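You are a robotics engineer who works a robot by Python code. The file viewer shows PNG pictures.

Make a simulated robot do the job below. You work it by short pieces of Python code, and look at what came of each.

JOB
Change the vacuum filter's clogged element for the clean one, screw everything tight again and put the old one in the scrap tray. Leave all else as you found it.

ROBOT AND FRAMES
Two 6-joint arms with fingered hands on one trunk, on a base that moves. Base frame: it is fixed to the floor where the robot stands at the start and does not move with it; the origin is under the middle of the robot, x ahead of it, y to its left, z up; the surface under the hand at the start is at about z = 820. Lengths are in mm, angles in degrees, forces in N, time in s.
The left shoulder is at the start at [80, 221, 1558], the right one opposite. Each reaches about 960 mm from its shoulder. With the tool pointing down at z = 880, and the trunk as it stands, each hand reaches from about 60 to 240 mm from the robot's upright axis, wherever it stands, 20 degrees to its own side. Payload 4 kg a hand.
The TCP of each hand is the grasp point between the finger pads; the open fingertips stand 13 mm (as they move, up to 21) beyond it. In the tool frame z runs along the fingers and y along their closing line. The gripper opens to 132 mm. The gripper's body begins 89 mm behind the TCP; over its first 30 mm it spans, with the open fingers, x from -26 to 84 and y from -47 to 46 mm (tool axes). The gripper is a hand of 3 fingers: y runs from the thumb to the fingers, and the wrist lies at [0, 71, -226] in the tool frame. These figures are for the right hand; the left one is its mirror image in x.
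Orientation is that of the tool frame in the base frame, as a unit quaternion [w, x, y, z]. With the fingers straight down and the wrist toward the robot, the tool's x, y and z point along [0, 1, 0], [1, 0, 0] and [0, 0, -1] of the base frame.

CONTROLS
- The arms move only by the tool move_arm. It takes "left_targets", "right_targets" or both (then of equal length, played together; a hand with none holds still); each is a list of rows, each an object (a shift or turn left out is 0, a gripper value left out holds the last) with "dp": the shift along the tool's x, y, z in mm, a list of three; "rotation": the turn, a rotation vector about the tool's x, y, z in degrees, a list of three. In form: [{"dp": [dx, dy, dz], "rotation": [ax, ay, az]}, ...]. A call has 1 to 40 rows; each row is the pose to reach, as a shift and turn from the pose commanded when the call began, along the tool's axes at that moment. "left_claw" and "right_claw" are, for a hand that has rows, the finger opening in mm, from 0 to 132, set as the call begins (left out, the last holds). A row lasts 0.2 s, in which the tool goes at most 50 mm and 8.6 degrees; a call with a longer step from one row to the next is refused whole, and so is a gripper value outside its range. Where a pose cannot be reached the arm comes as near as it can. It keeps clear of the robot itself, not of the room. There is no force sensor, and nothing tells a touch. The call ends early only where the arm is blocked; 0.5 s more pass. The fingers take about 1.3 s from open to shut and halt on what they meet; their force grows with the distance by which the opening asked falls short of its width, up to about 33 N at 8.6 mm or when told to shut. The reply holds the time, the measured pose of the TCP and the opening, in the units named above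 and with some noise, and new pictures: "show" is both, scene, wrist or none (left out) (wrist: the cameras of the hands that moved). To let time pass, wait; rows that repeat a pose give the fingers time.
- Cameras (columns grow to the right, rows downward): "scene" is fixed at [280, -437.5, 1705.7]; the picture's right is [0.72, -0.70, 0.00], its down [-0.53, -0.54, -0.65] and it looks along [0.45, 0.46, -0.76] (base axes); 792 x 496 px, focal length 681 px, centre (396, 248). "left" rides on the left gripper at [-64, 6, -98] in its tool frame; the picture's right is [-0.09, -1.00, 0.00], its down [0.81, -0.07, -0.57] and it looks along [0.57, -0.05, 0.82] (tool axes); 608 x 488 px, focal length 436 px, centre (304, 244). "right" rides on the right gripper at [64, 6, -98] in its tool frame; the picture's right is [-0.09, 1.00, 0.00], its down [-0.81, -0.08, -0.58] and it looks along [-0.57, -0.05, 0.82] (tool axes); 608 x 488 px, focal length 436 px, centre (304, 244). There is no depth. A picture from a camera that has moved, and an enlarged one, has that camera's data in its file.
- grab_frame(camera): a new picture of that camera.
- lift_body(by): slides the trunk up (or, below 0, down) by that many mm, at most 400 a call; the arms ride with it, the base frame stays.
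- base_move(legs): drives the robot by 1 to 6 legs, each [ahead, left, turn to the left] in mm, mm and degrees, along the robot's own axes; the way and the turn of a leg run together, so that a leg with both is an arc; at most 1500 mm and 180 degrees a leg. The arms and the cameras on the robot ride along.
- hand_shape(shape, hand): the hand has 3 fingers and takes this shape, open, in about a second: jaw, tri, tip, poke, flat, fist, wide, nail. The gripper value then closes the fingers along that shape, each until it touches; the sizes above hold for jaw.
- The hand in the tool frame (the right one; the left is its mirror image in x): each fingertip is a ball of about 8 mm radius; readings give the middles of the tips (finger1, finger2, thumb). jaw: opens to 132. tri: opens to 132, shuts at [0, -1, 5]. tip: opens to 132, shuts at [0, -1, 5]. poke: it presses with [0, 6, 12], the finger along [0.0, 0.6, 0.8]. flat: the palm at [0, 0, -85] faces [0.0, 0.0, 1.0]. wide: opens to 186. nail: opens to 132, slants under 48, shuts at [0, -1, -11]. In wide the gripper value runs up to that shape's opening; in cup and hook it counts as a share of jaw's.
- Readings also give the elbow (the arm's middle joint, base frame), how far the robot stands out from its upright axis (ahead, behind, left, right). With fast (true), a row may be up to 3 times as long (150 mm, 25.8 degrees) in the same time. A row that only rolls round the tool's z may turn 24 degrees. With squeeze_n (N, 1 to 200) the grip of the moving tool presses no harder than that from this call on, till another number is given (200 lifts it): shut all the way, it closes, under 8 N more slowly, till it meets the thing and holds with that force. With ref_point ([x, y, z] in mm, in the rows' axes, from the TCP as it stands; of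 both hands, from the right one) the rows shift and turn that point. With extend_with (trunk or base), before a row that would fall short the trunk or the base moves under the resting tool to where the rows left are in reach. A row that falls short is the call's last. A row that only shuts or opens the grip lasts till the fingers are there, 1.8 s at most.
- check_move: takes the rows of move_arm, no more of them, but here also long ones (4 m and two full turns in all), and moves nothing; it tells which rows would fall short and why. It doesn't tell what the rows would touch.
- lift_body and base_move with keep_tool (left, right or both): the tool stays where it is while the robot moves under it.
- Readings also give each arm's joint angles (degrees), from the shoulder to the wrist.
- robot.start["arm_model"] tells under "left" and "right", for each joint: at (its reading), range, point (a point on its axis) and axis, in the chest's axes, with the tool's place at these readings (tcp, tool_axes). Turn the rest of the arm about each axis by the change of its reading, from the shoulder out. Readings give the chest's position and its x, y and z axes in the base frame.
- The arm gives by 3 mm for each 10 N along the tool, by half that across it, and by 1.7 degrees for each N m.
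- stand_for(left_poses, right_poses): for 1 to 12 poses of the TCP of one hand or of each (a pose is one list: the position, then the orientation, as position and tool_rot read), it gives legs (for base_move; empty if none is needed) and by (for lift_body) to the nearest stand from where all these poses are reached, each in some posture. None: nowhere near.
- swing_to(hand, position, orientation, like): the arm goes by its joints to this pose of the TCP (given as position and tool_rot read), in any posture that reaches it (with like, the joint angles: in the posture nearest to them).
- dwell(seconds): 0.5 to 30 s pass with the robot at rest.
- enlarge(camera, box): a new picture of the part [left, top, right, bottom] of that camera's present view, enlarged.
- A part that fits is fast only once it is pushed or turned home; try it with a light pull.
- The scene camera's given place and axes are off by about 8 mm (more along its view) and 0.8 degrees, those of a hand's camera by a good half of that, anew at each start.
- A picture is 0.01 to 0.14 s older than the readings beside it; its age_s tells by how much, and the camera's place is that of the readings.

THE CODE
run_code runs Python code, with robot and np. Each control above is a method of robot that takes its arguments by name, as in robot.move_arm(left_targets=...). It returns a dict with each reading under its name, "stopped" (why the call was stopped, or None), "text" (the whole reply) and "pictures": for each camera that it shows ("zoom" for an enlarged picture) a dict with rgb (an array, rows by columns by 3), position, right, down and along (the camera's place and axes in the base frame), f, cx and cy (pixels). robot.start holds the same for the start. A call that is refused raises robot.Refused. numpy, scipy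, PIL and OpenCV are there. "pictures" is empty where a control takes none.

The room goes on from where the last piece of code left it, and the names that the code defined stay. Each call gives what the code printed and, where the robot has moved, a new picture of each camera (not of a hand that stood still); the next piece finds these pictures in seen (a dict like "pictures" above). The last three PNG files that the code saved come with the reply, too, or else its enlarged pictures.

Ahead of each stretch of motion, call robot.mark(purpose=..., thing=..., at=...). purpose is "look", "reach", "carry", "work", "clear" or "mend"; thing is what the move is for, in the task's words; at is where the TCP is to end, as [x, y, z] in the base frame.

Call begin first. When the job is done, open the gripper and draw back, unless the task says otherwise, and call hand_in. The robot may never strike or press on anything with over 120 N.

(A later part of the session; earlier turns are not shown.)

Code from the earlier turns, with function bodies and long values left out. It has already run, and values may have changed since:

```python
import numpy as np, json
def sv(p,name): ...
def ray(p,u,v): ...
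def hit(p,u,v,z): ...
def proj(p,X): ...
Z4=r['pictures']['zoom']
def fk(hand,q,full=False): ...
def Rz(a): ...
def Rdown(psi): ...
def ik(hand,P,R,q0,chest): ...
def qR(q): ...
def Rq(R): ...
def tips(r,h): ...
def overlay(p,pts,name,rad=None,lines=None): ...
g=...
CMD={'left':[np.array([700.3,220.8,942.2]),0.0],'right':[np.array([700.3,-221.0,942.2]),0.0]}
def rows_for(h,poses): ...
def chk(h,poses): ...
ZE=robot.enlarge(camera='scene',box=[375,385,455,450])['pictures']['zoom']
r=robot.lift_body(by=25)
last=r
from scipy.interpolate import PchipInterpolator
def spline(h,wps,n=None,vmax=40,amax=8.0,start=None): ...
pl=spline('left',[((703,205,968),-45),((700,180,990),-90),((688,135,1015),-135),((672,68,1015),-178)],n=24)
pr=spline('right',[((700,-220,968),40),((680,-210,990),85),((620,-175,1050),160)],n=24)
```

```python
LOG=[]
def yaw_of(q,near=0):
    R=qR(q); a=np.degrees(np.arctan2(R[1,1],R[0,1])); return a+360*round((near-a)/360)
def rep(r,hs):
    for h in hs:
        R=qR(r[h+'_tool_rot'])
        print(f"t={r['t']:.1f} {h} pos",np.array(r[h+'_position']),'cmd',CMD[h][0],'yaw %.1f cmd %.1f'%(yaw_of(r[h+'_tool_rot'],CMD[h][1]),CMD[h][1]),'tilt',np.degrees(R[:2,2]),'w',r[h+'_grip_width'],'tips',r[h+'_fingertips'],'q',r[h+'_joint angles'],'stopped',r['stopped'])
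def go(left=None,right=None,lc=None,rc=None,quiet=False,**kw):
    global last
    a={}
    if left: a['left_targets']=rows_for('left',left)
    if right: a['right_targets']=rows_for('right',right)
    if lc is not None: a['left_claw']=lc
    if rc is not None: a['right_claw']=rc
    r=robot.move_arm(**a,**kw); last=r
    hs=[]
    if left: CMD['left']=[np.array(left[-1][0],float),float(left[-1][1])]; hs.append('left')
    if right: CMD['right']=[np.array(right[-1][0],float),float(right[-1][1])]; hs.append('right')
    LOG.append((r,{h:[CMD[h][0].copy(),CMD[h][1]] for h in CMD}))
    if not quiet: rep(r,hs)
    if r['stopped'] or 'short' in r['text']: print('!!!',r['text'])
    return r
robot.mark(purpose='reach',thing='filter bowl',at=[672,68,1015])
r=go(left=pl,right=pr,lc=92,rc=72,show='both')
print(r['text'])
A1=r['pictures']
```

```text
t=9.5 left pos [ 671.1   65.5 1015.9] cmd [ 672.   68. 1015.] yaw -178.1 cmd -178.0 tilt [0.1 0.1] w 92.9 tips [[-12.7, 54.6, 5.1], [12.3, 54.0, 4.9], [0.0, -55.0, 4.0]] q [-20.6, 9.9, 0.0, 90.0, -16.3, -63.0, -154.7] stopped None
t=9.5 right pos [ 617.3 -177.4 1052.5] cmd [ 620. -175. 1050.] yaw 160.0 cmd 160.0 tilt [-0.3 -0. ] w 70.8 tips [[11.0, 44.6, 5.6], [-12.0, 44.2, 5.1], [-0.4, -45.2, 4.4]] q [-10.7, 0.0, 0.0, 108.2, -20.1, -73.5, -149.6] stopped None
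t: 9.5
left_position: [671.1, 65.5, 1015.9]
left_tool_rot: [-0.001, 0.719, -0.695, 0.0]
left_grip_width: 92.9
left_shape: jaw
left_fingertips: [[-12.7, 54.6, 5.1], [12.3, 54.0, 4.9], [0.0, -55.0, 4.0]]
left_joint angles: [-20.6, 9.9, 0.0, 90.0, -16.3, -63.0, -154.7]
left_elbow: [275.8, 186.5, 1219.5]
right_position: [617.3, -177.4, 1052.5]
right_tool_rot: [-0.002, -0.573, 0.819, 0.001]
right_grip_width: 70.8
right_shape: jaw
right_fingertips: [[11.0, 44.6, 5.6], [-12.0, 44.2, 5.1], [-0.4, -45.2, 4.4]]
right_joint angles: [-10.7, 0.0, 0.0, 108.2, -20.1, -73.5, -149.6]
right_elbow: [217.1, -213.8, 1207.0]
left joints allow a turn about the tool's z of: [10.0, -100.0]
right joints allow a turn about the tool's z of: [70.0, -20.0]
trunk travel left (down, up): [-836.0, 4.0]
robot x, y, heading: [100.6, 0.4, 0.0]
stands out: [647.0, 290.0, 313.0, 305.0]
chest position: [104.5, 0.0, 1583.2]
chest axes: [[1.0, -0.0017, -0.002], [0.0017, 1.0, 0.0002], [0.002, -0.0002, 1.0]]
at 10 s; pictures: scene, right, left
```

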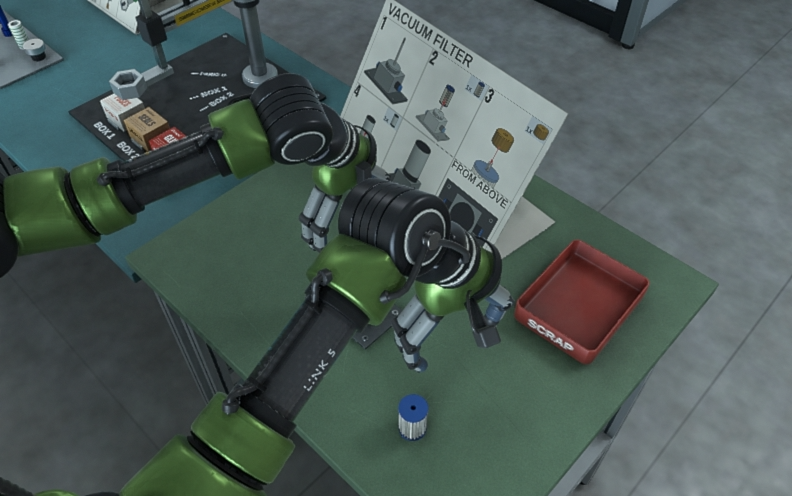

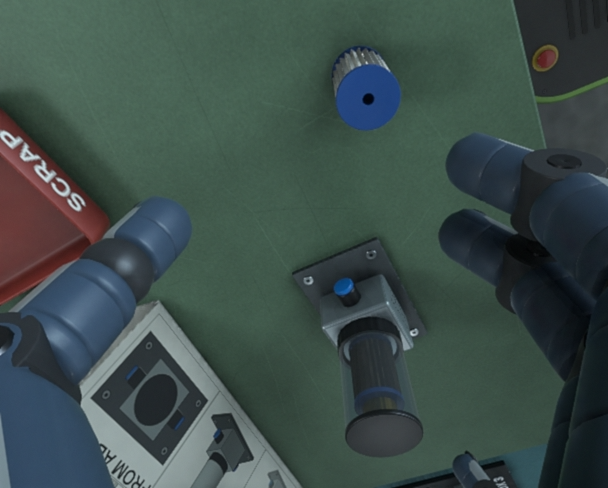

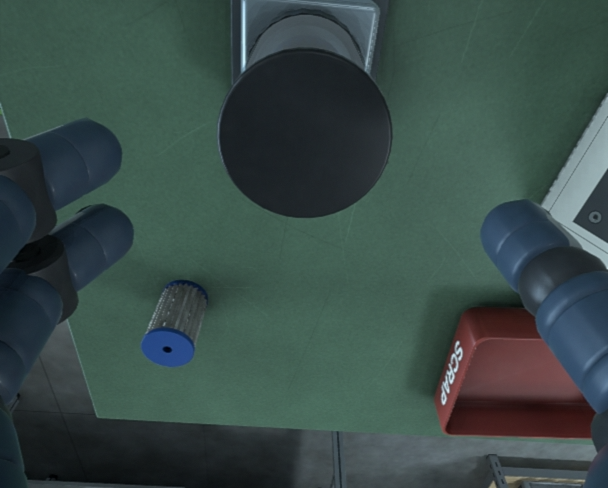

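```python
def tri(obs):
    A=np.zeros((3,3)); b=np.zeros(3)
    for p,u,v in obs:
        o,d=ray(p,u,v); M=np.eye(3)-np.outer(d,d); A+=M; b+=M@o
    X=np.linalg.solve(A,b)
    return X,[np.linalg.norm(np.cross(X-ray(p,u,v)[0],ray(p,u,v)[1])) for p,u,v in obs]
L1=A1['left'];R1=A1['right'];S1=A1['scene']
print('el top',tri([(L1,167.3,349.3),(R1,368,99)]),tri([(L1,167.3,349.3),(R1,368,99),(ZE,383,174)]))
def circ(C,r,n=48): return [np.array(C,float)+[r*np.cos(a),r*np.sin(a),0] for a in np.linspace(0,2*np.pi,n)]
def fitcirc(p,uv,z):
    X=np.array([hit(p,u,v,z)[:2] for u,v in uv])
    s=np.linalg.lstsq(np.c_[2*X,np.ones(len(X))],(X**2).sum(1),rcond=None)[0]
    return s[:2],np.sqrt(s[2]+s[:2]@s[:2])
for z in (950,955,960,965):
    print(z,fitcirc(L1,[(219,132),(392,132),(305,217),(305,49)],z),fitcirc(R1,[(345,436),(423,430),(384,457),(383,414)],z),fitcirc(Z4,[(264,135),(500,133),(380,41),(384,221)],z))
overlay(L1,tips(last,'left'),'z0.png',8); overlay(R1,tips(last,'right'),'z1.png',8)
ZR=robot.enlarge(camera='right',box=[270,225,520,488])['pictures']['zoom']; sv(ZR,'z2.png')
```

```text
el top (array([ 589.4, -144.3,  880.6]), [np.float64(1.1947788740781644), np.float64(1.1947788740782141)]) (array([ 590.9, -146.2,  880.6]), [np.float64(1.296034133002954), np.float64(3.2976180294112862), np.float64(4.143195481819757)])
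950 (array([671.8,  65.1]), np.float64(33.819891268071764)) (array([673.3,  94.3]), np.float64(31.52750574043489)) (array([684.2,  72.2]), np.float64(29.608238628015123))
955 (array([671.5,  67.1]), np.float64(32.7779968975199)) (array([671.2,  86.1]), np.float64(30.739318096926464)) (array([681.6,  68.8]), np.float64(29.41233920610444))
960 (array([671.2,  69.1]), np.float64(31.736102526969187)) (array([669.1,  77.9]), np.float64(29.95113045342893)) (array([678.9,  65.4]), np.float64(29.216439784197057))
965 (array([670.9,  71.1]), np.float64(30.694208156420693)) (array([667.1,  69.7]), np.float64(29.162942809927202)) (array([676.2,  62.1]), np.float64(29.020540362284017))
at 10 s; pictures: z0.png, z1.png, z2.png
```

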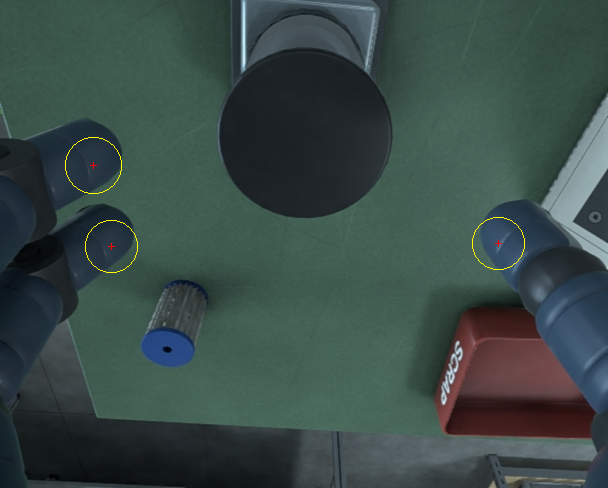

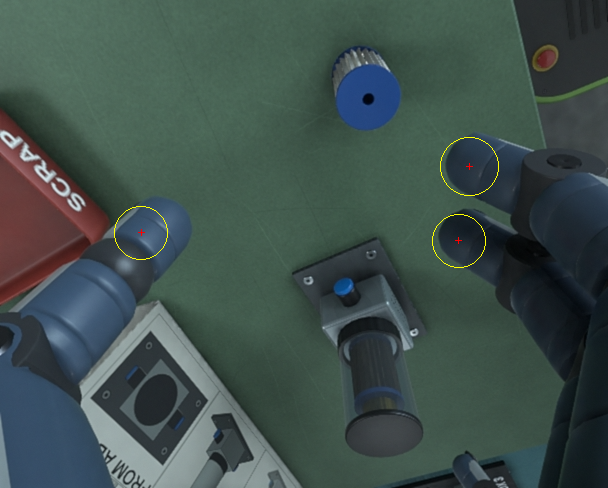

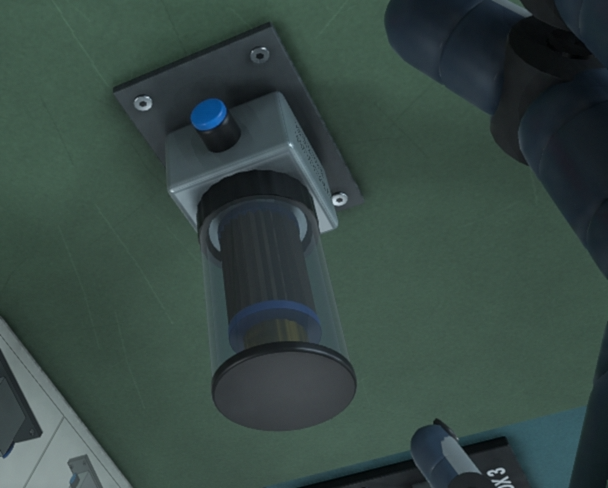

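```python
robot.mark(purpose='reach',thing='filter bowl',at=[670,68,940])
r=go(left=[((671,69,995),-178),((670.5,69.3,970),-178),((670.5,69.3,950),-178),((670.5,69.3,940),-178)],lc=84,show='both')
A2=r['pictures']; rA2=r
r=go(left=[((670.5,69.3,940),-178)],lc=0,squeeze_n=10,show='both')
A3=r['pictures']; rA3=r
```

```text
t=10.8 left pos [668.6  68.1 943. ] cmd [670.5  69.3 940. ] yaw -177.9 cmd -178.0 tilt [0.1 0.1] w 84.1 tips [[-11.7, 49.9, 5.4], [12.1, 49.2, 5.2], [-0.2, -49.9, 5.2]] q [-20.4, 10.0, 0.0, 77.7, -18.5, -51.3, -150.6] stopped None
t=12.9 left pos [669.3  67.6 941.3] cmd [670.5  69.3 940. ] yaw -177.9 cmd -178.0 tilt [0.1 0.1] w 52.9 tips [[-11.2, 33.3, 4.8], [11.8, 33.4, 5.2], [0.2, -36.0, 3.8]] q [-20.4, 10.0, 0.0, 77.7, -18.6, -51.3, -150.5] stopped None
at 13 s; pictures: scene, left
```

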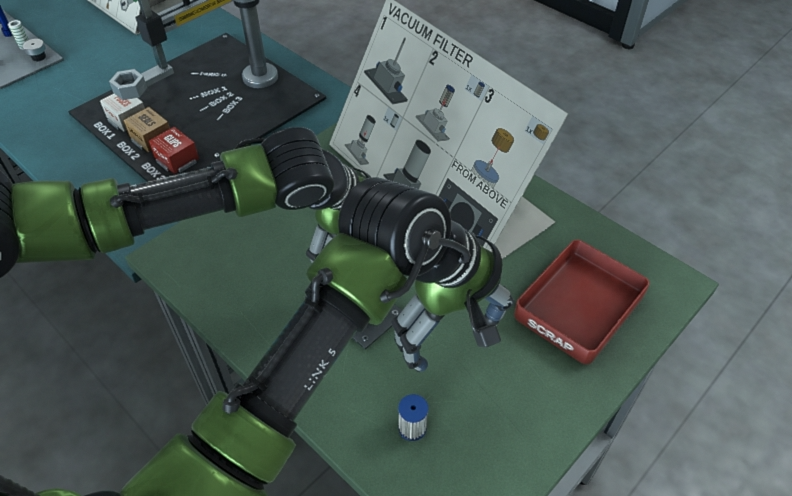

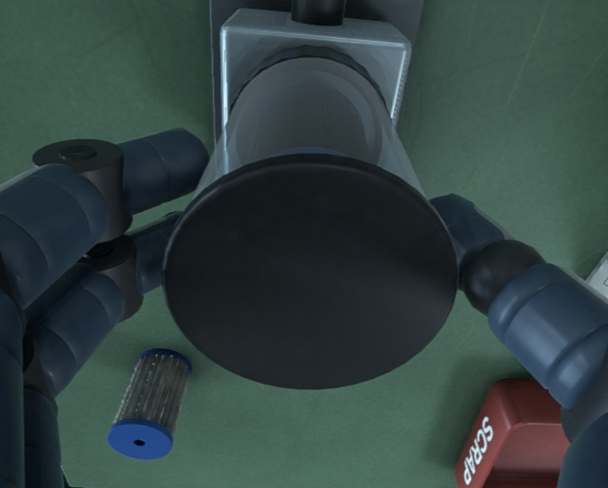

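```python
def zoom(cam,box,name=None):
    p=robot.enlarge(camera=cam,box=box)['pictures']['zoom']
    if name: sv(p,name)
    return p
BB=[310,295,435,395]
ZB0=zoom('right',BB,'z0.png')
def turn(P,a0,a1,step=15,dz=0,ease=True):
    n=int(np.ceil(abs(a1-a0)/step))
    w=np.ones(n+ (1 if ease else 0))
    if ease: w[0]=w[-1]=.5
    s=np.cumsum(w)/w.sum()
    return [(np.array(P,float)+[0,0,dz*x],a0+(a1-a0)*x) for x in s]
PB=np.array([670.7,69.1,940])
print(chk('left',turn(PB,-178,146)))
robot.mark(purpose='work',thing='filter bowl',at=[670,68,941])
r=go(left=[(PB,-178)]*2+turn(PB,-178,-100,step=8),lc=0,squeeze_n=40,show='both')
ZB1=zoom('right',BB,'z1.png')
```

```text
every row is in reach
left fingertips at the last pose, as now bent (base frame): [[648.0, 97.0, 937.0], [635.0, 77.0, 937.0], [699.0, 48.0, 938.0]]
t=16.0 left pos [668.7  68.4 942. ] cmd [670.7  69.1 940. ] yaw -100.2 cmd -100.0 tilt [-0.  -0.1] w 50.7 tips [[-11.8, 31.9, 4.7], [11.8, 33.4, 5.2], [0.2, -34.7, 2.7]] q [-25.0, 24.6, 0.0, 56.6, -38.4, -92.7, -73.0] stopped None
at 16 s; pictures: scene, left, z0.png, z1.png
```

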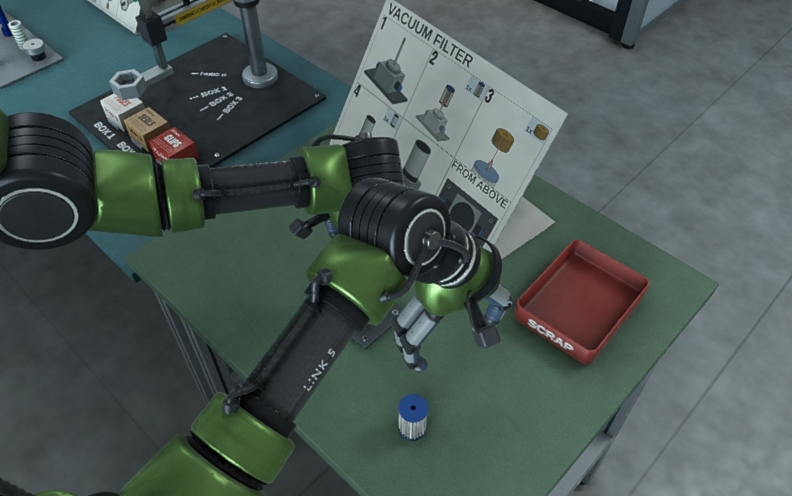

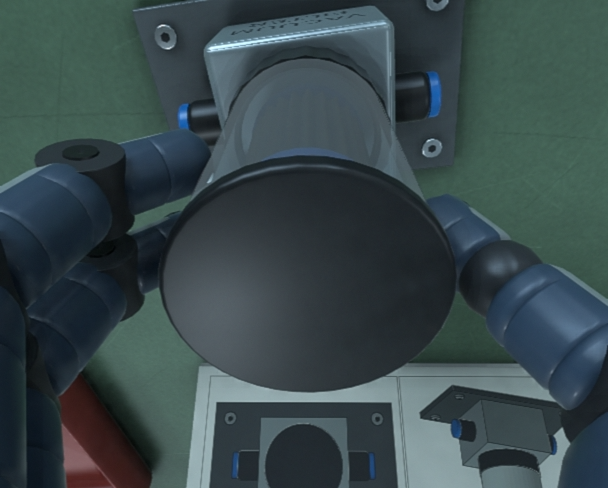

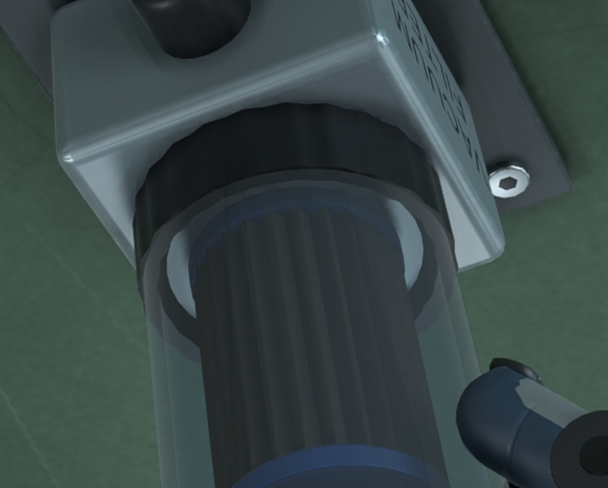

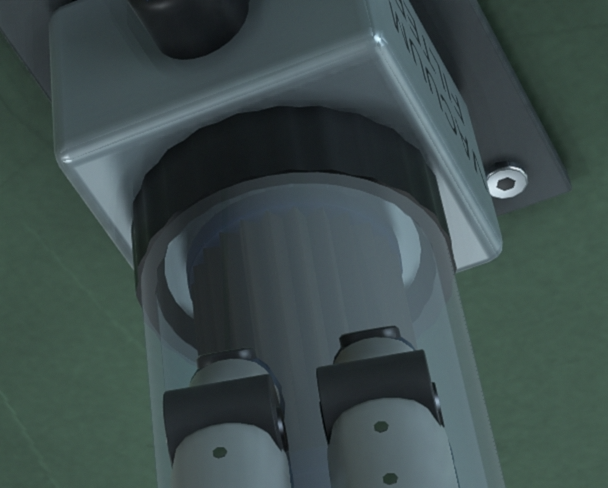

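```python
try:
    r=go(left=turn(PB+[0,0,.6],-100,146,step=14,dz=2.0),show='both')
except robot.Refused as e:
    print('refused',e)
ZB2=zoom('right',BB,'z1.png')
```

```text
t=20.4 left pos [669.5  67.9 943.9] cmd [670.7  69.1 942.6] yaw 145.8 cmd 146.0 tilt [0.  0.2] w 50.9 tips [[-11.8, 31.9, 4.7], [12.5, 32.3, 5.7], [0.2, -34.7, 2.7]] q [-14.7, 9.9, 0.0, 78.2, 15.8, -50.6, 154.7] stopped None
at 20 s; pictures: scene, left, z1.png
```

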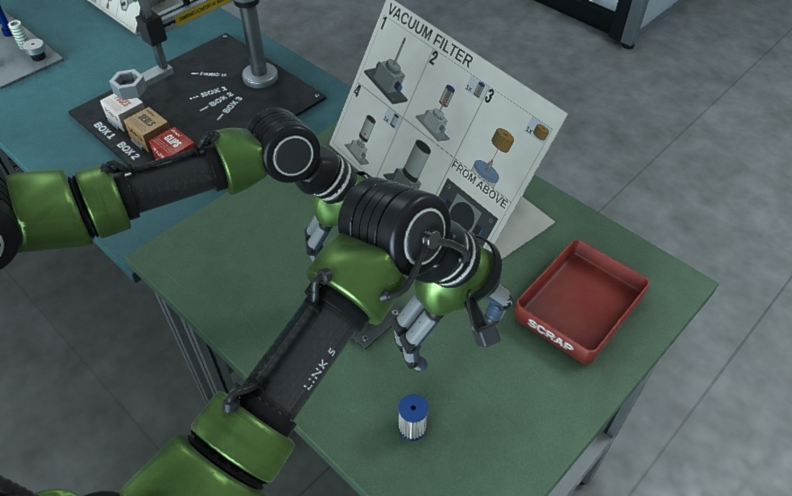

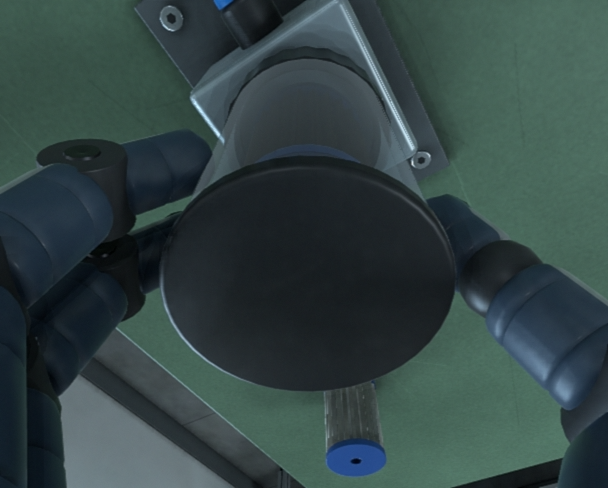

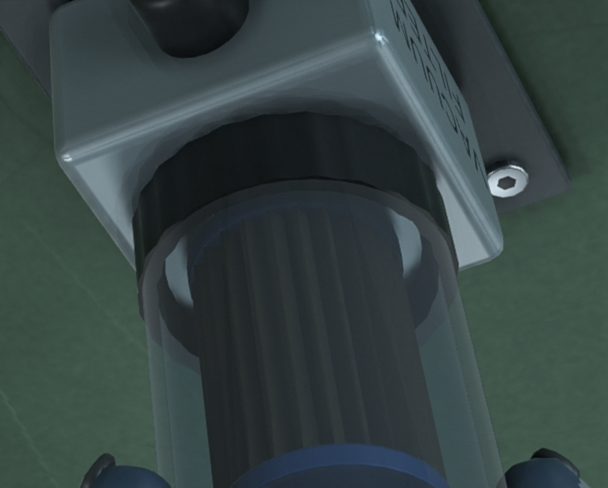

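```python
import cv2
def gray(p): return cv2.cvtColor(np.asarray(p['rgb']).astype(np.uint8),cv2.COLOR_RGB2GRAY).astype(np.float32)
def match(pa,pb,box,m=60):
    a=gray(pa); b=gray(pb); x0,y0,x1,y1=box
    T=a[y0:y1,x0:x1]; X0=max(0,x0-m);Y0=max(0,y0-m)
    S=b[Y0:min(b.shape[0],y1+m),X0:min(b.shape[1],x1+m)]
    res=cv2.matchTemplate(S,T,cv2.TM_CCOEFF_NORMED); _,mx,_,(i,j)=cv2.minMaxLoc(res)
    def sub(l,c,r_): 
        d=l-2*c+r_; return 0 if d==0 else 0.5*(l-r_)/d
    di=sub(*res[j,i-1:i+2]) if 0<i<res.shape[1]-1 else 0
    dj=sub(*res[j-1:j+2,i]) if 0<j<res.shape[0]-1 else 0
    return np.array([X0+i+di-x0,Y0+j+dj-y0]),round(mx,2)
def collar(pb):
    s,_=match(ZB0,pb,(45,130,110,190)); c,mx=match(ZB0,pb,(200,150,390,190))
    # px per mm of rise at the collar's near top edge
    X=np.array([664,40,884.]); k=proj(ZB0,X+[0,0,1])-proj(ZB0,X)
    return round(float((c-s)@k/(k@k)),2),mx,c-s
print(collar(ZB1),collar(ZB2))
r=go(left=[(PB+[0,0,5.6],146)])
ZB3=zoom('right',BB,'z1.png'); print(collar(ZB3))
```

```text
(0.56, 0.95, array([-0.4,  2.5], dtype=float32)) (2.68, 0.95, array([ 1.7, 11.1], dtype=float32))
t=21.0 left pos [669.4  67.8 944.2] cmd [670.7  69.1 945.6] yaw 145.8 cmd 146.0 tilt [-0.2  0.3] w 50.9 tips [[-11.8, 31.9, 4.7], [12.5, 32.3, 5.7], [0.2, -34.7, 2.7]] q [-14.8, 9.8, 0.0, 78.4, 15.6, -50.9, 155.0] stopped None
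(2.68, 0.94, array([ 2.4, 11. ], dtype=float32))
at 21 s; pictures: scene, z1.png
```

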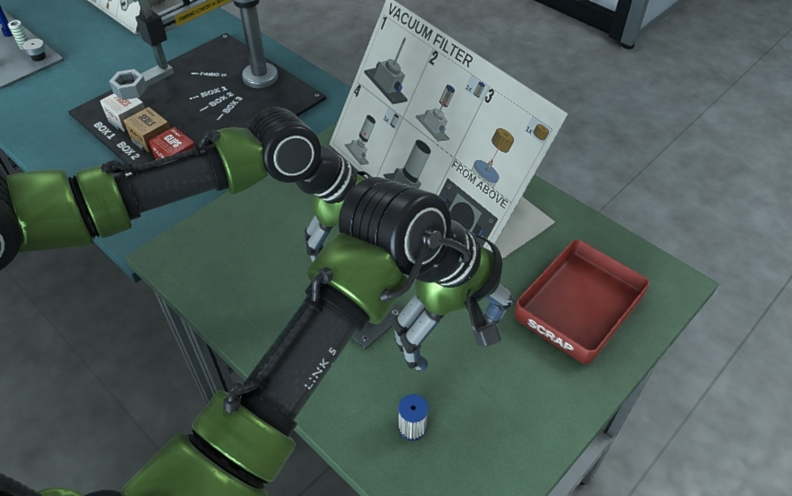

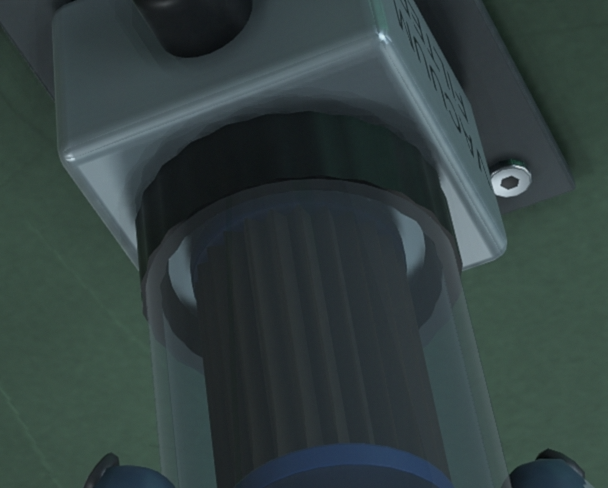

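```python
P=PB+[0,0,1.0]
r=go(left=[(PB+[0,0,2.6],146)]*2+turn(P,146,-178,step=20),lc=72)
r=go(left=[(P,-178)],lc=0,squeeze_n=40)
zb=zoom('right',BB); print(collar(zb))
r=go(left=[(P+[0,0,1.5],-172)]+turn(P+[0,0,1.5],-172,-16,step=14,dz=1.35,ease=False))
zb=zoom('right',BB,'z1.png'); print(collar(zb), 'expected',2.68+162/120)
```

```text
t=25.5 left pos [668.3  68.1 941.3] cmd [670.7  69.1 941. ] yaw -177.9 cmd -178.0 tilt [ 0.1 -0.1] w 71.1 tips [[-12.5, 44.2, 4.6], [11.7, 42.7, 5.2], [-0.2, -44.7, 4.0]] q [-20.4, 9.9, 0.0, 77.8, -18.5, -51.2, -150.6] stopped None
t=27.3 left pos [669.3  68.1 942.1] cmd [670.7  69.1 941. ] yaw -178.1 cmd -178.0 tilt [-0.2 -0. ] w 50.1 tips [[-12.2, 30.9, 4.5], [12.5, 32.4, 5.4], [-0.2, -35.5, 3.2]] q [-20.3, 10.0, 0.0, 77.7, -18.3, -51.3, -150.7] stopped None
(2.66, 0.95, array([ 1.9, 11. ], dtype=float32))
t=30.4 left pos [669.4  66.8 945.3] cmd [670.7  69.1 943.9] yaw -16.1 cmd -16.0 tilt [-0.2 -0.1] w 50.0 tips [[-12.2, 30.9, 4.5], [12.5, 32.4, 5.4], [0.7, -34.7, 2.7]] q [-17.2, 39.7, 0.0, 31.2, 0.9, -110.7, 1.1] stopped None
(4.08, 0.95, array([ 2.3, 17. ], dtype=float32)) expected 4.03
at 30 s; pictures: scene, left, z1.png
```

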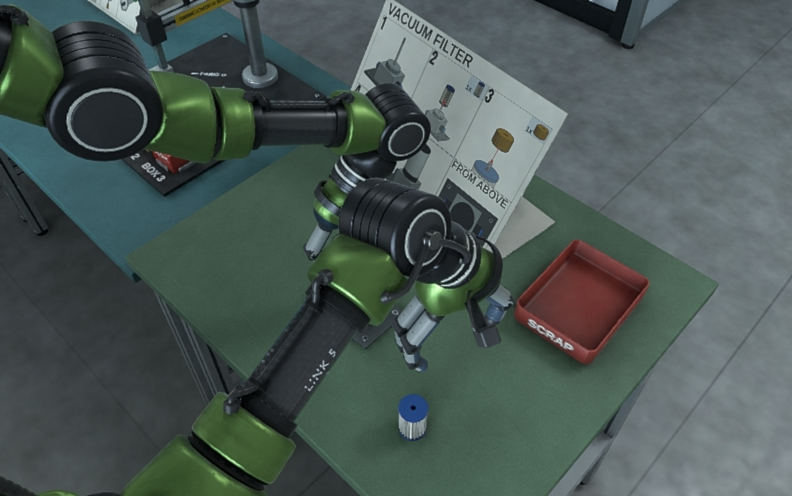

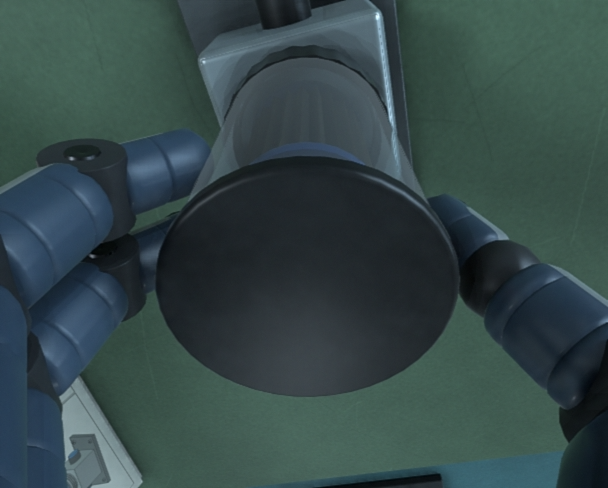

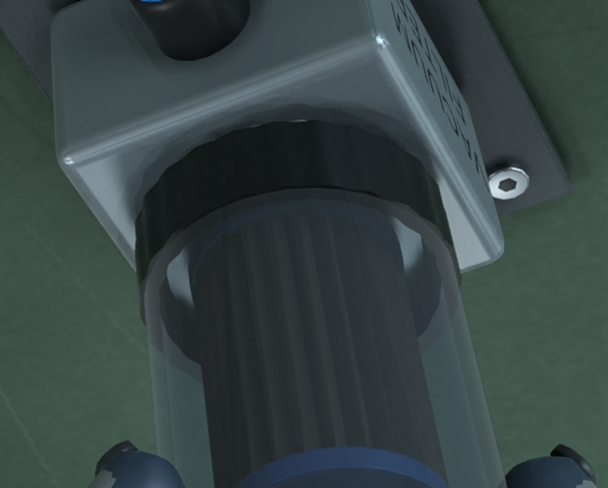

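```python
r=go(left=turn(CMD['left'][0],-16,146,step=14,dz=1.35+0.8))
zb=zoom('right',BB,'z1.png'); print(collar(zb), 'expected',2.68+324/120)
```

```text
t=33.6 left pos [670.8  67.9 945.5] cmd [670.7  69.1 946. ] yaw 146.1 cmd 146.0 tilt [-0.2 -0.3] w 49.8 tips [[-12.2, 30.9, 4.5], [12.5, 32.4, 5.4], [0.7, -34.7, 2.7]] q [-14.6, 9.9, 0.0, 78.4, 16.2, -51.1, 154.9] stopped None
(5.34, 0.95, array([ 3.7, 22.1], dtype=float32)) expected 5.380000000000001
at 34 s; pictures: scene, left, z1.png
```

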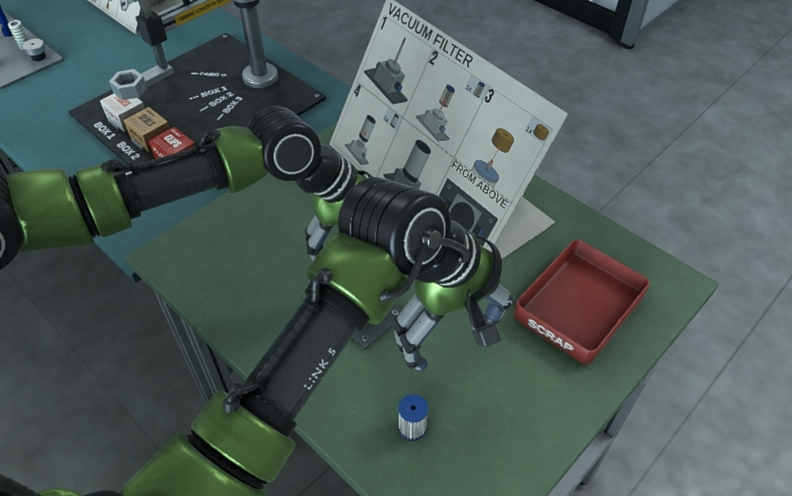

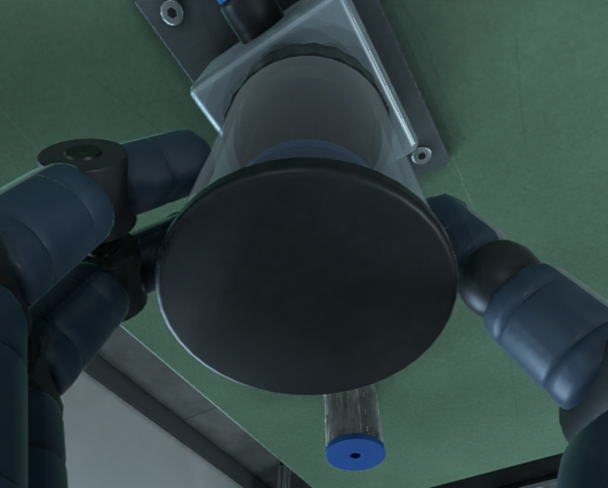

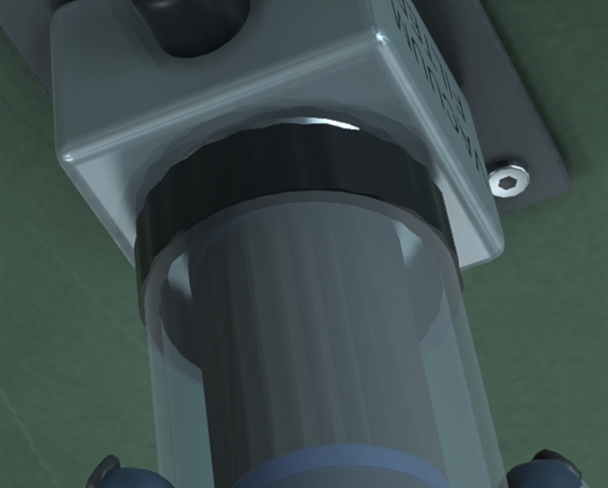

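```python
P=PB+[0,0,3.0]
r=go(left=[(PB+[0,0,4.0],146)]*2+turn(P,146,-178,step=20),lc=72)
r=go(left=[(P,-178)],lc=0,squeeze_n=40)
zb=zoom('right',BB); c0=collar(zb); print(c0)
r=go(left=[(P+[0,0,2.0],-172)]+turn(P+[0,0,2.0],-172,-70,step=14,dz=0.9,ease=False))
zb=zoom('right',BB,'z1.png'); c=collar(zb); print(c, 'expected',c0[0]+108/120)
```

```text
t=38.2 left pos [668.7  67.6 944.2] cmd [670.7  69.1 943. ] yaw -178.2 cmd -178.0 tilt [0.1 0.1] w 72.1 tips [[-11.8, 43.0, 4.0], [12.3, 43.4, 5.5], [-0.4, -44.8, 4.1]] q [-20.4, 9.9, 0.0, 78.2, -18.3, -51.5, -150.9] stopped None
t=39.9 left pos [669.2  67.6 945.2] cmd [670.7  69.1 943. ] yaw -177.9 cmd -178.0 tilt [ 0.  -0.2] w 50.7 tips [[-11.6, 32.6, 5.2], [12.3, 32.3, 4.8], [0.4, -34.6, 3.4]] q [-20.4, 9.9, 0.0, 78.1, -18.2, -51.6, -150.8] stopped None
(5.33, 0.95, array([ 3.9, 22. ], dtype=float32))
t=42.3 left pos [667.7  68.3 944.1] cmd [670.7  69.1 945.9] yaw -70.1 cmd -70.0 tilt [ 0.  -0.1] w 50.7 tips [[-11.6, 32.6, 5.2], [12.3, 32.3, 4.8], [-0.3, -33.8, 2.6]] q [-23.1, 31.5, 0.0, 46.0, -29.0, -105.1, -47.5] stopped None
(6.32, 0.95, array([ 4.8, 26.1], dtype=float32)) expected 6.23
at 42 s; pictures: scene, left, z1.png
```

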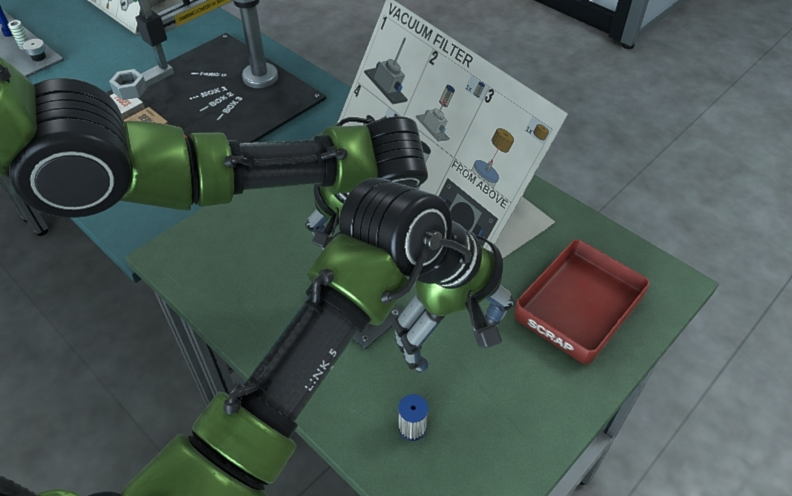

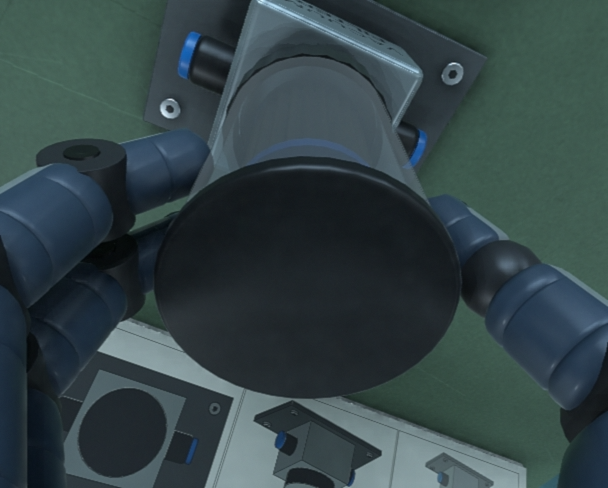

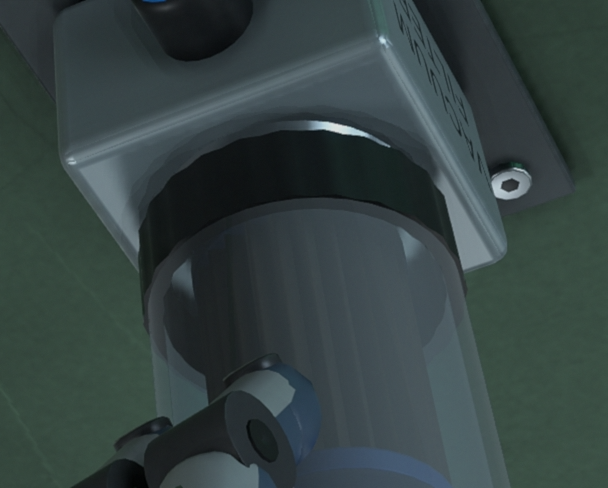

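```python
r=go(left=turn(CMD['left'][0],-70,146,step=14,dz=1.8))
zb=zoom('right',BB,'z1.png'); c=collar(zb); print(c, 'expected',c0[0]+324/120)
```

```text
t=46.3 left pos [668.3  67.8 947.3] cmd [670.7  69.1 947.7] yaw 145.8 cmd 146.0 tilt [0. 0.] w 50.3 tips [[-11.6, 32.6, 5.2], [12.3, 32.3, 4.8], [-0.3, -33.8, 2.6]] q [-14.8, 9.7, 0.0, 78.9, 15.9, -51.3, 154.8] stopped None
(8.13, 0.95, array([ 6.8, 33.4], dtype=float32)) expected 8.030000000000001
at 46 s; pictures: scene, left, z1.png
```

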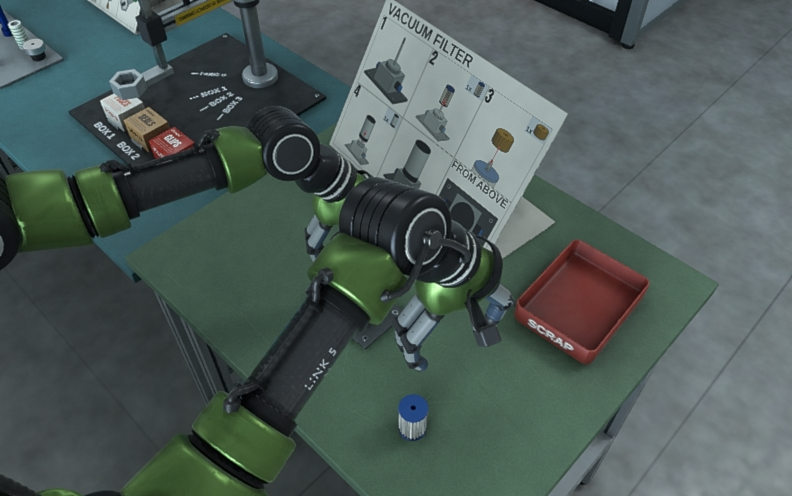

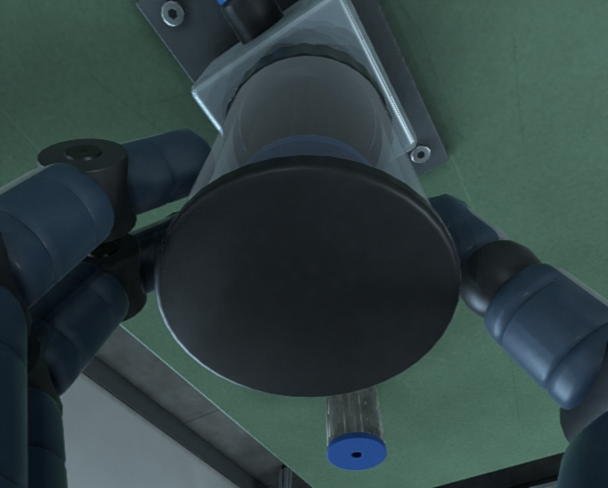

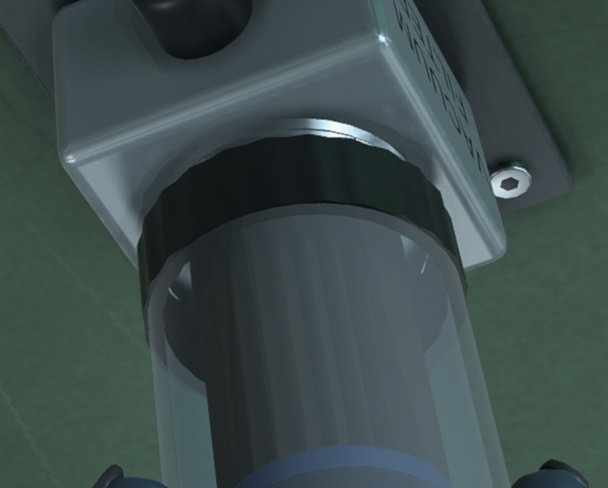

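```python
P=PB+[0,0,5.0]
r=go(left=[(PB+[0,0,6.0],146)]*2+turn(P,146,-104,step=20),lc=72)
r=go(left=[(P,-104)],lc=0,squeeze_n=40)
zb=zoom('right',BB); c0=collar(zb); print(c0)
r=go(left=[(P+[0,0,2.0],-98)]+turn(P+[0,0,2.0],-98,146,step=14,dz=2.3,ease=True))
zb=zoom('right',BB,'z1.png'); c=collar(zb); print(c, 'expected',c0[0]+250/120)
```

```text
t=50.1 left pos [668.5  68.  945.2] cmd [670.7  69.1 945. ] yaw -104.4 cmd -104.0 tilt [ 0.1 -0. ] w 71.5 tips [[-12.1, 42.8, 5.2], [12.1, 44.3, 4.8], [-0.2, -45.6, 5.2]] q [-25.2, 23.1, 0.0, 59.6, -39.3, -91.3, -76.8] stopped None
t=51.7 left pos [668.   68.4 944.9] cmd [670.7  69.1 945. ] yaw -104.0 cmd -104.0 tilt [-0.3 -0.2] w 51.6 tips [[-12.4, 33.1, 4.7], [12.1, 33.6, 5.1], [0.7, -33.2, 3.2]] q [-25.1, 23.1, 0.0, 59.7, -39.0, -91.4, -76.8] stopped None
(8.11, 0.95, array([ 6.5, 33.4], dtype=float32))
t=56.3 left pos [669.5  68.1 950.9] cmd [670.7  69.1 949.3] yaw 145.7 cmd 146.0 tilt [ 0.2 -0.3] w 51.0 tips [[-12.4, 33.1, 4.7], [12.1, 33.6, 5.1], [0.7, -33.2, 3.2]] q [-14.5, 9.6, 0.0, 79.5, 16.4, -51.6, 154.3] stopped None
(13.23, 0.94, array([19.1, 53.2], dtype=float32)) expected 10.193333333333333
at 56 s; pictures: scene, left, z1.png
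```

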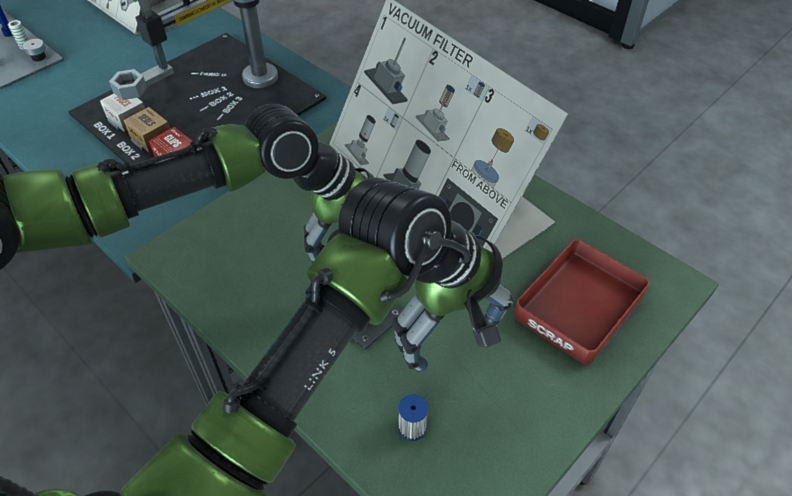

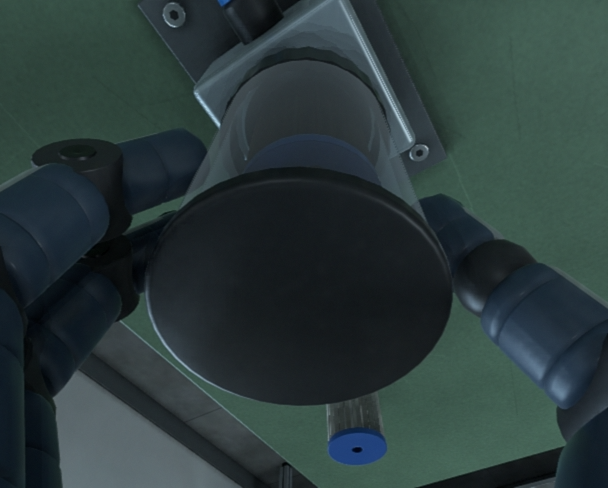

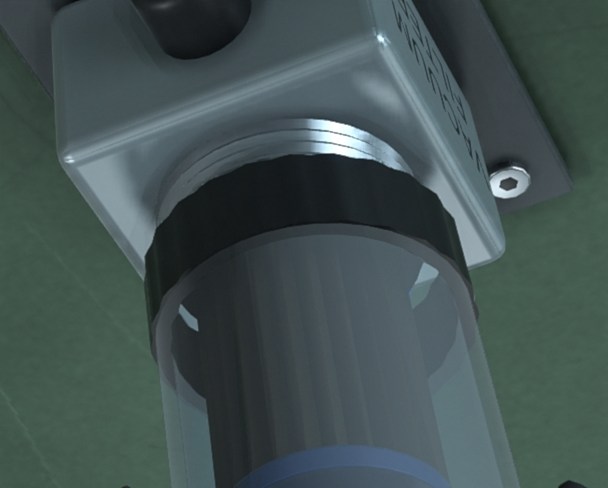

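```python
PBT=np.array([625,205,890.0])
pl=spline('left',[((670.7,69.1,975),146),((670.7,69.1,1010),146),((670.7,69.1,1045),146),((662,100,1055),146),((640,165,1030),146),((626,203,960),146),((625,205,905),146)],vmax=22)
print(len(pl),chk('left',pl+[(PBT,146)]))
robot.mark(purpose='carry',thing='filter bowl',at=[625,205,890])
r=go(left=pl,show='both')
A4=r['pictures']; rA4=r
ZN=zoom('right',[320,320,440,440],'z1.png')
```

```text
16 every row is in reach
left fingertips at the last pose, as now bent (base frame): [[603.0, 233.0, 886.0], [589.0, 213.0, 886.0], [651.0, 186.0, 889.0]]
t=60.1 left pos [623.6 205.7 906.1] cmd [625. 205. 905.] yaw 146.1 cmd 146.0 tilt [-0.1  0.4] w 51.0 tips [[-12.4, 33.1, 4.7], [12.1, 33.6, 5.1], [0.7, -33.2, 3.2]] q [3.5, 1.4, 0.0, 81.9, 28.8, -53.2, 131.3] stopped None
at 60 s; pictures: scene, left, z1.png
```

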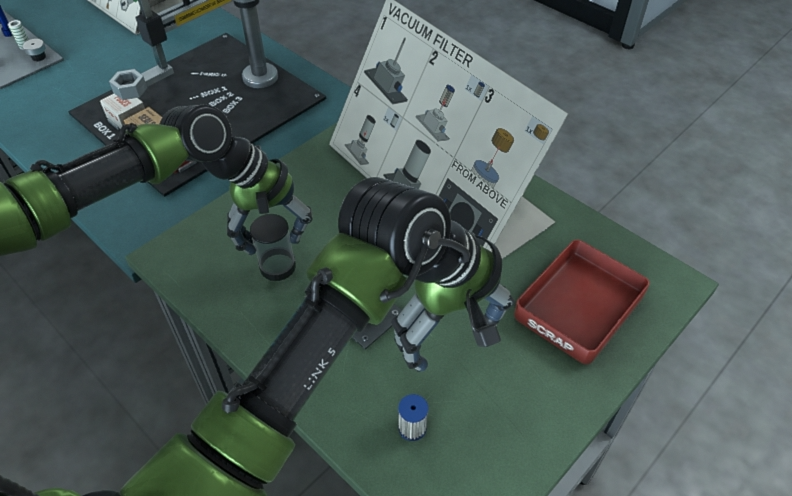

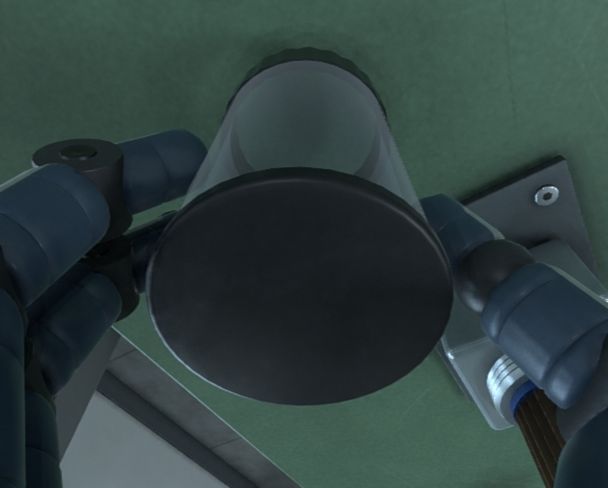

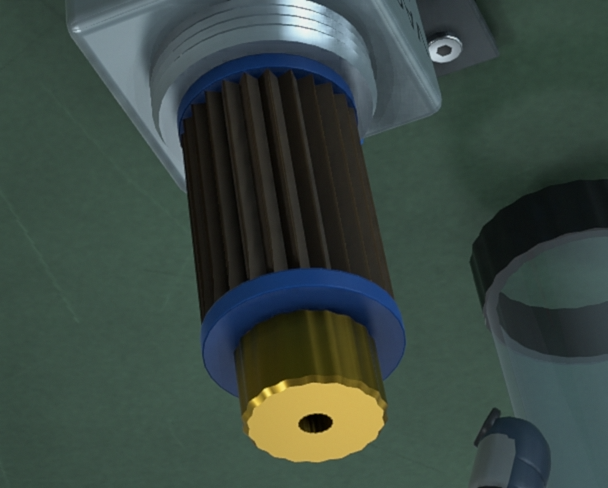

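```python
BX=[400,340,520,436]
za=zoom('right',BX,'z0.png')
r=go(left=[((625,205,898),146),((625,205,892),146),((625,205,889),146)],show='both')
zb=zoom('right',BX,'z1.png')
d,mx=match(za,zb,(60,40,220,130),m=80); X=np.array([622,178,835.]); k=proj(za,X+[0,0,1])-proj(za,X); print(d,mx,k,d@k/(k@k))
```

```text
t=61.1 left pos [623.6 205.5 890.6] cmd [625. 205. 889.] yaw 145.9 cmd 146.0 tilt [-0.   0.3] w 51.0 tips [[-12.4, 33.1, 4.7], [12.1, 33.6, 5.1], [0.7, -33.2, 3.2]] q [3.5, 2.1, 0.0, 78.6, 29.9, -51.0, 129.6] stopped None
[ 10. -40.] 0.82 [1.2 3.7] -9.047248407064089
at 61 s; pictures: scene, left, z0.png, z1.png
```

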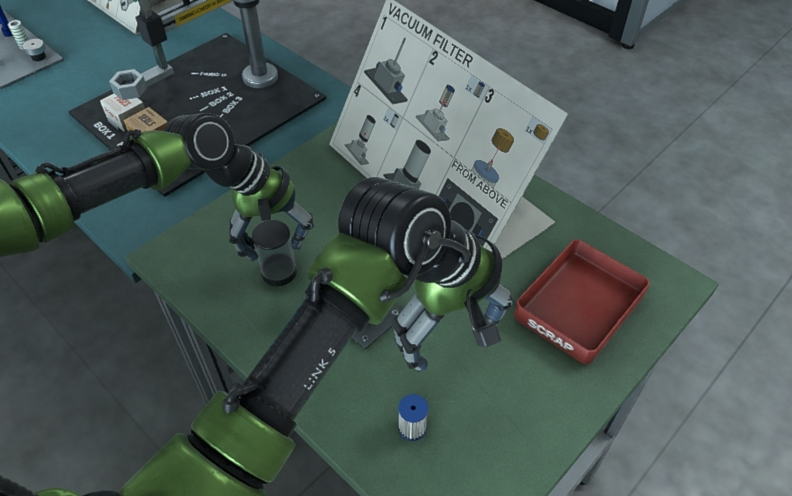

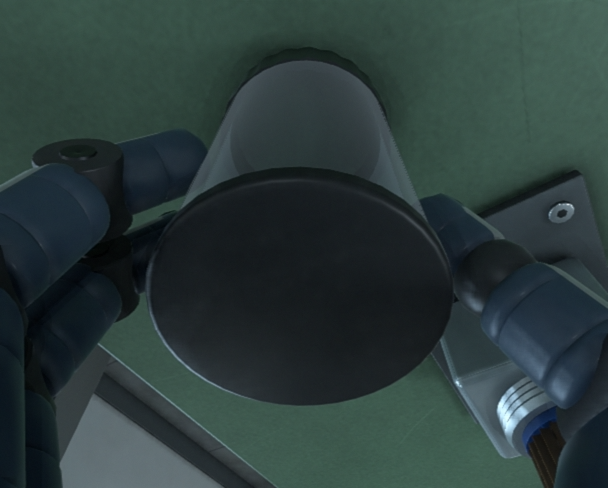

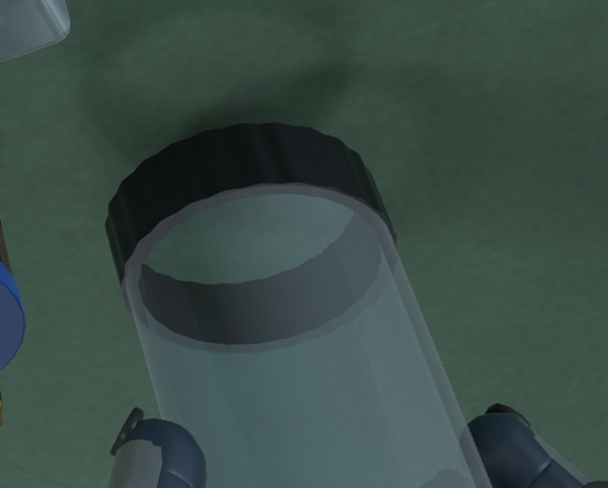

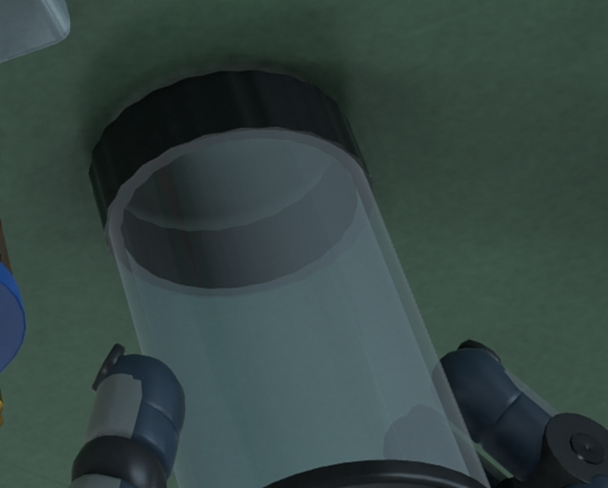

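```python
s,_=match(za,zb,(5,5,75,65),m=5); print('static',s)
for box,X in [((170,110,370,215),[620,180,841.]),((105,400,210,480),[655,186,900.]),((465,400,545,470),[590,213,900.])]:
    d,mx=match(za,zb,box,m=80); X=np.array(X); k=(proj(za,X)-proj(za,X-[0,0,16]))/16; print(d,mx,k,d@k/(k@k))
```

```text
static [0.4 0.2]
[-20.1 -55.3] 0.94 [1.2 3.7] -15.277071751655438
[-19.4 -64.7] 0.96 [1.1 4.5] -14.472965959255328
[-28.  -64.1] 0.97 [1.8 4.5] -14.38267797802971
at 61 s; pictures: none, as the robot has not moved
```

```python
def zon(p,u,v,xy):
    o,d=ray(p,u,v); t=((np.array(xy)-o[:2])@d[:2])/(d[:2]@d[:2]); return o+t*d
ax=[667.5,68.5]
print('bowl top',zon(R1,384,435,ax))
print('nut top',zon(ZN,316,422,ax))
def cyl(ax,r,z): return circ([ax[0],ax[1],z],r)
overlay(ZN,[],'z0.png',lines=[cyl(ax,13,958.5),cyl(ax,13,941),cyl(ax,20,941),cyl(ax,20,937),cyl(ax,20,881),cyl(ax,25,881),cyl(ax,25,869)])
P1=np.array([670.7,69.1,951.0])
pl=spline('left',[((625,205,915),146),((628,203,945),138),((675,178,950),60),((690,165,950),-5),((690,155,962),-60),((684,130,995),-115),((672,75,1000),-168),((670.7,69.1,990),-178)],vmax=25,amax=8.4)
print(len(pl)); print(chk('left',pl[:40]))
```

```text
bowl top [666.6  68.7 964.4]
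nut top [667.2  68.6 955.8]
41
every row is in reach
left fingertips at the last pose, as now bent (base frame): [[635.0, 79.0, 996.0], [639.0, 55.0, 996.0], [702.0, 79.0, 998.0]]
at 61 s; pictures: scene, z0.png
```

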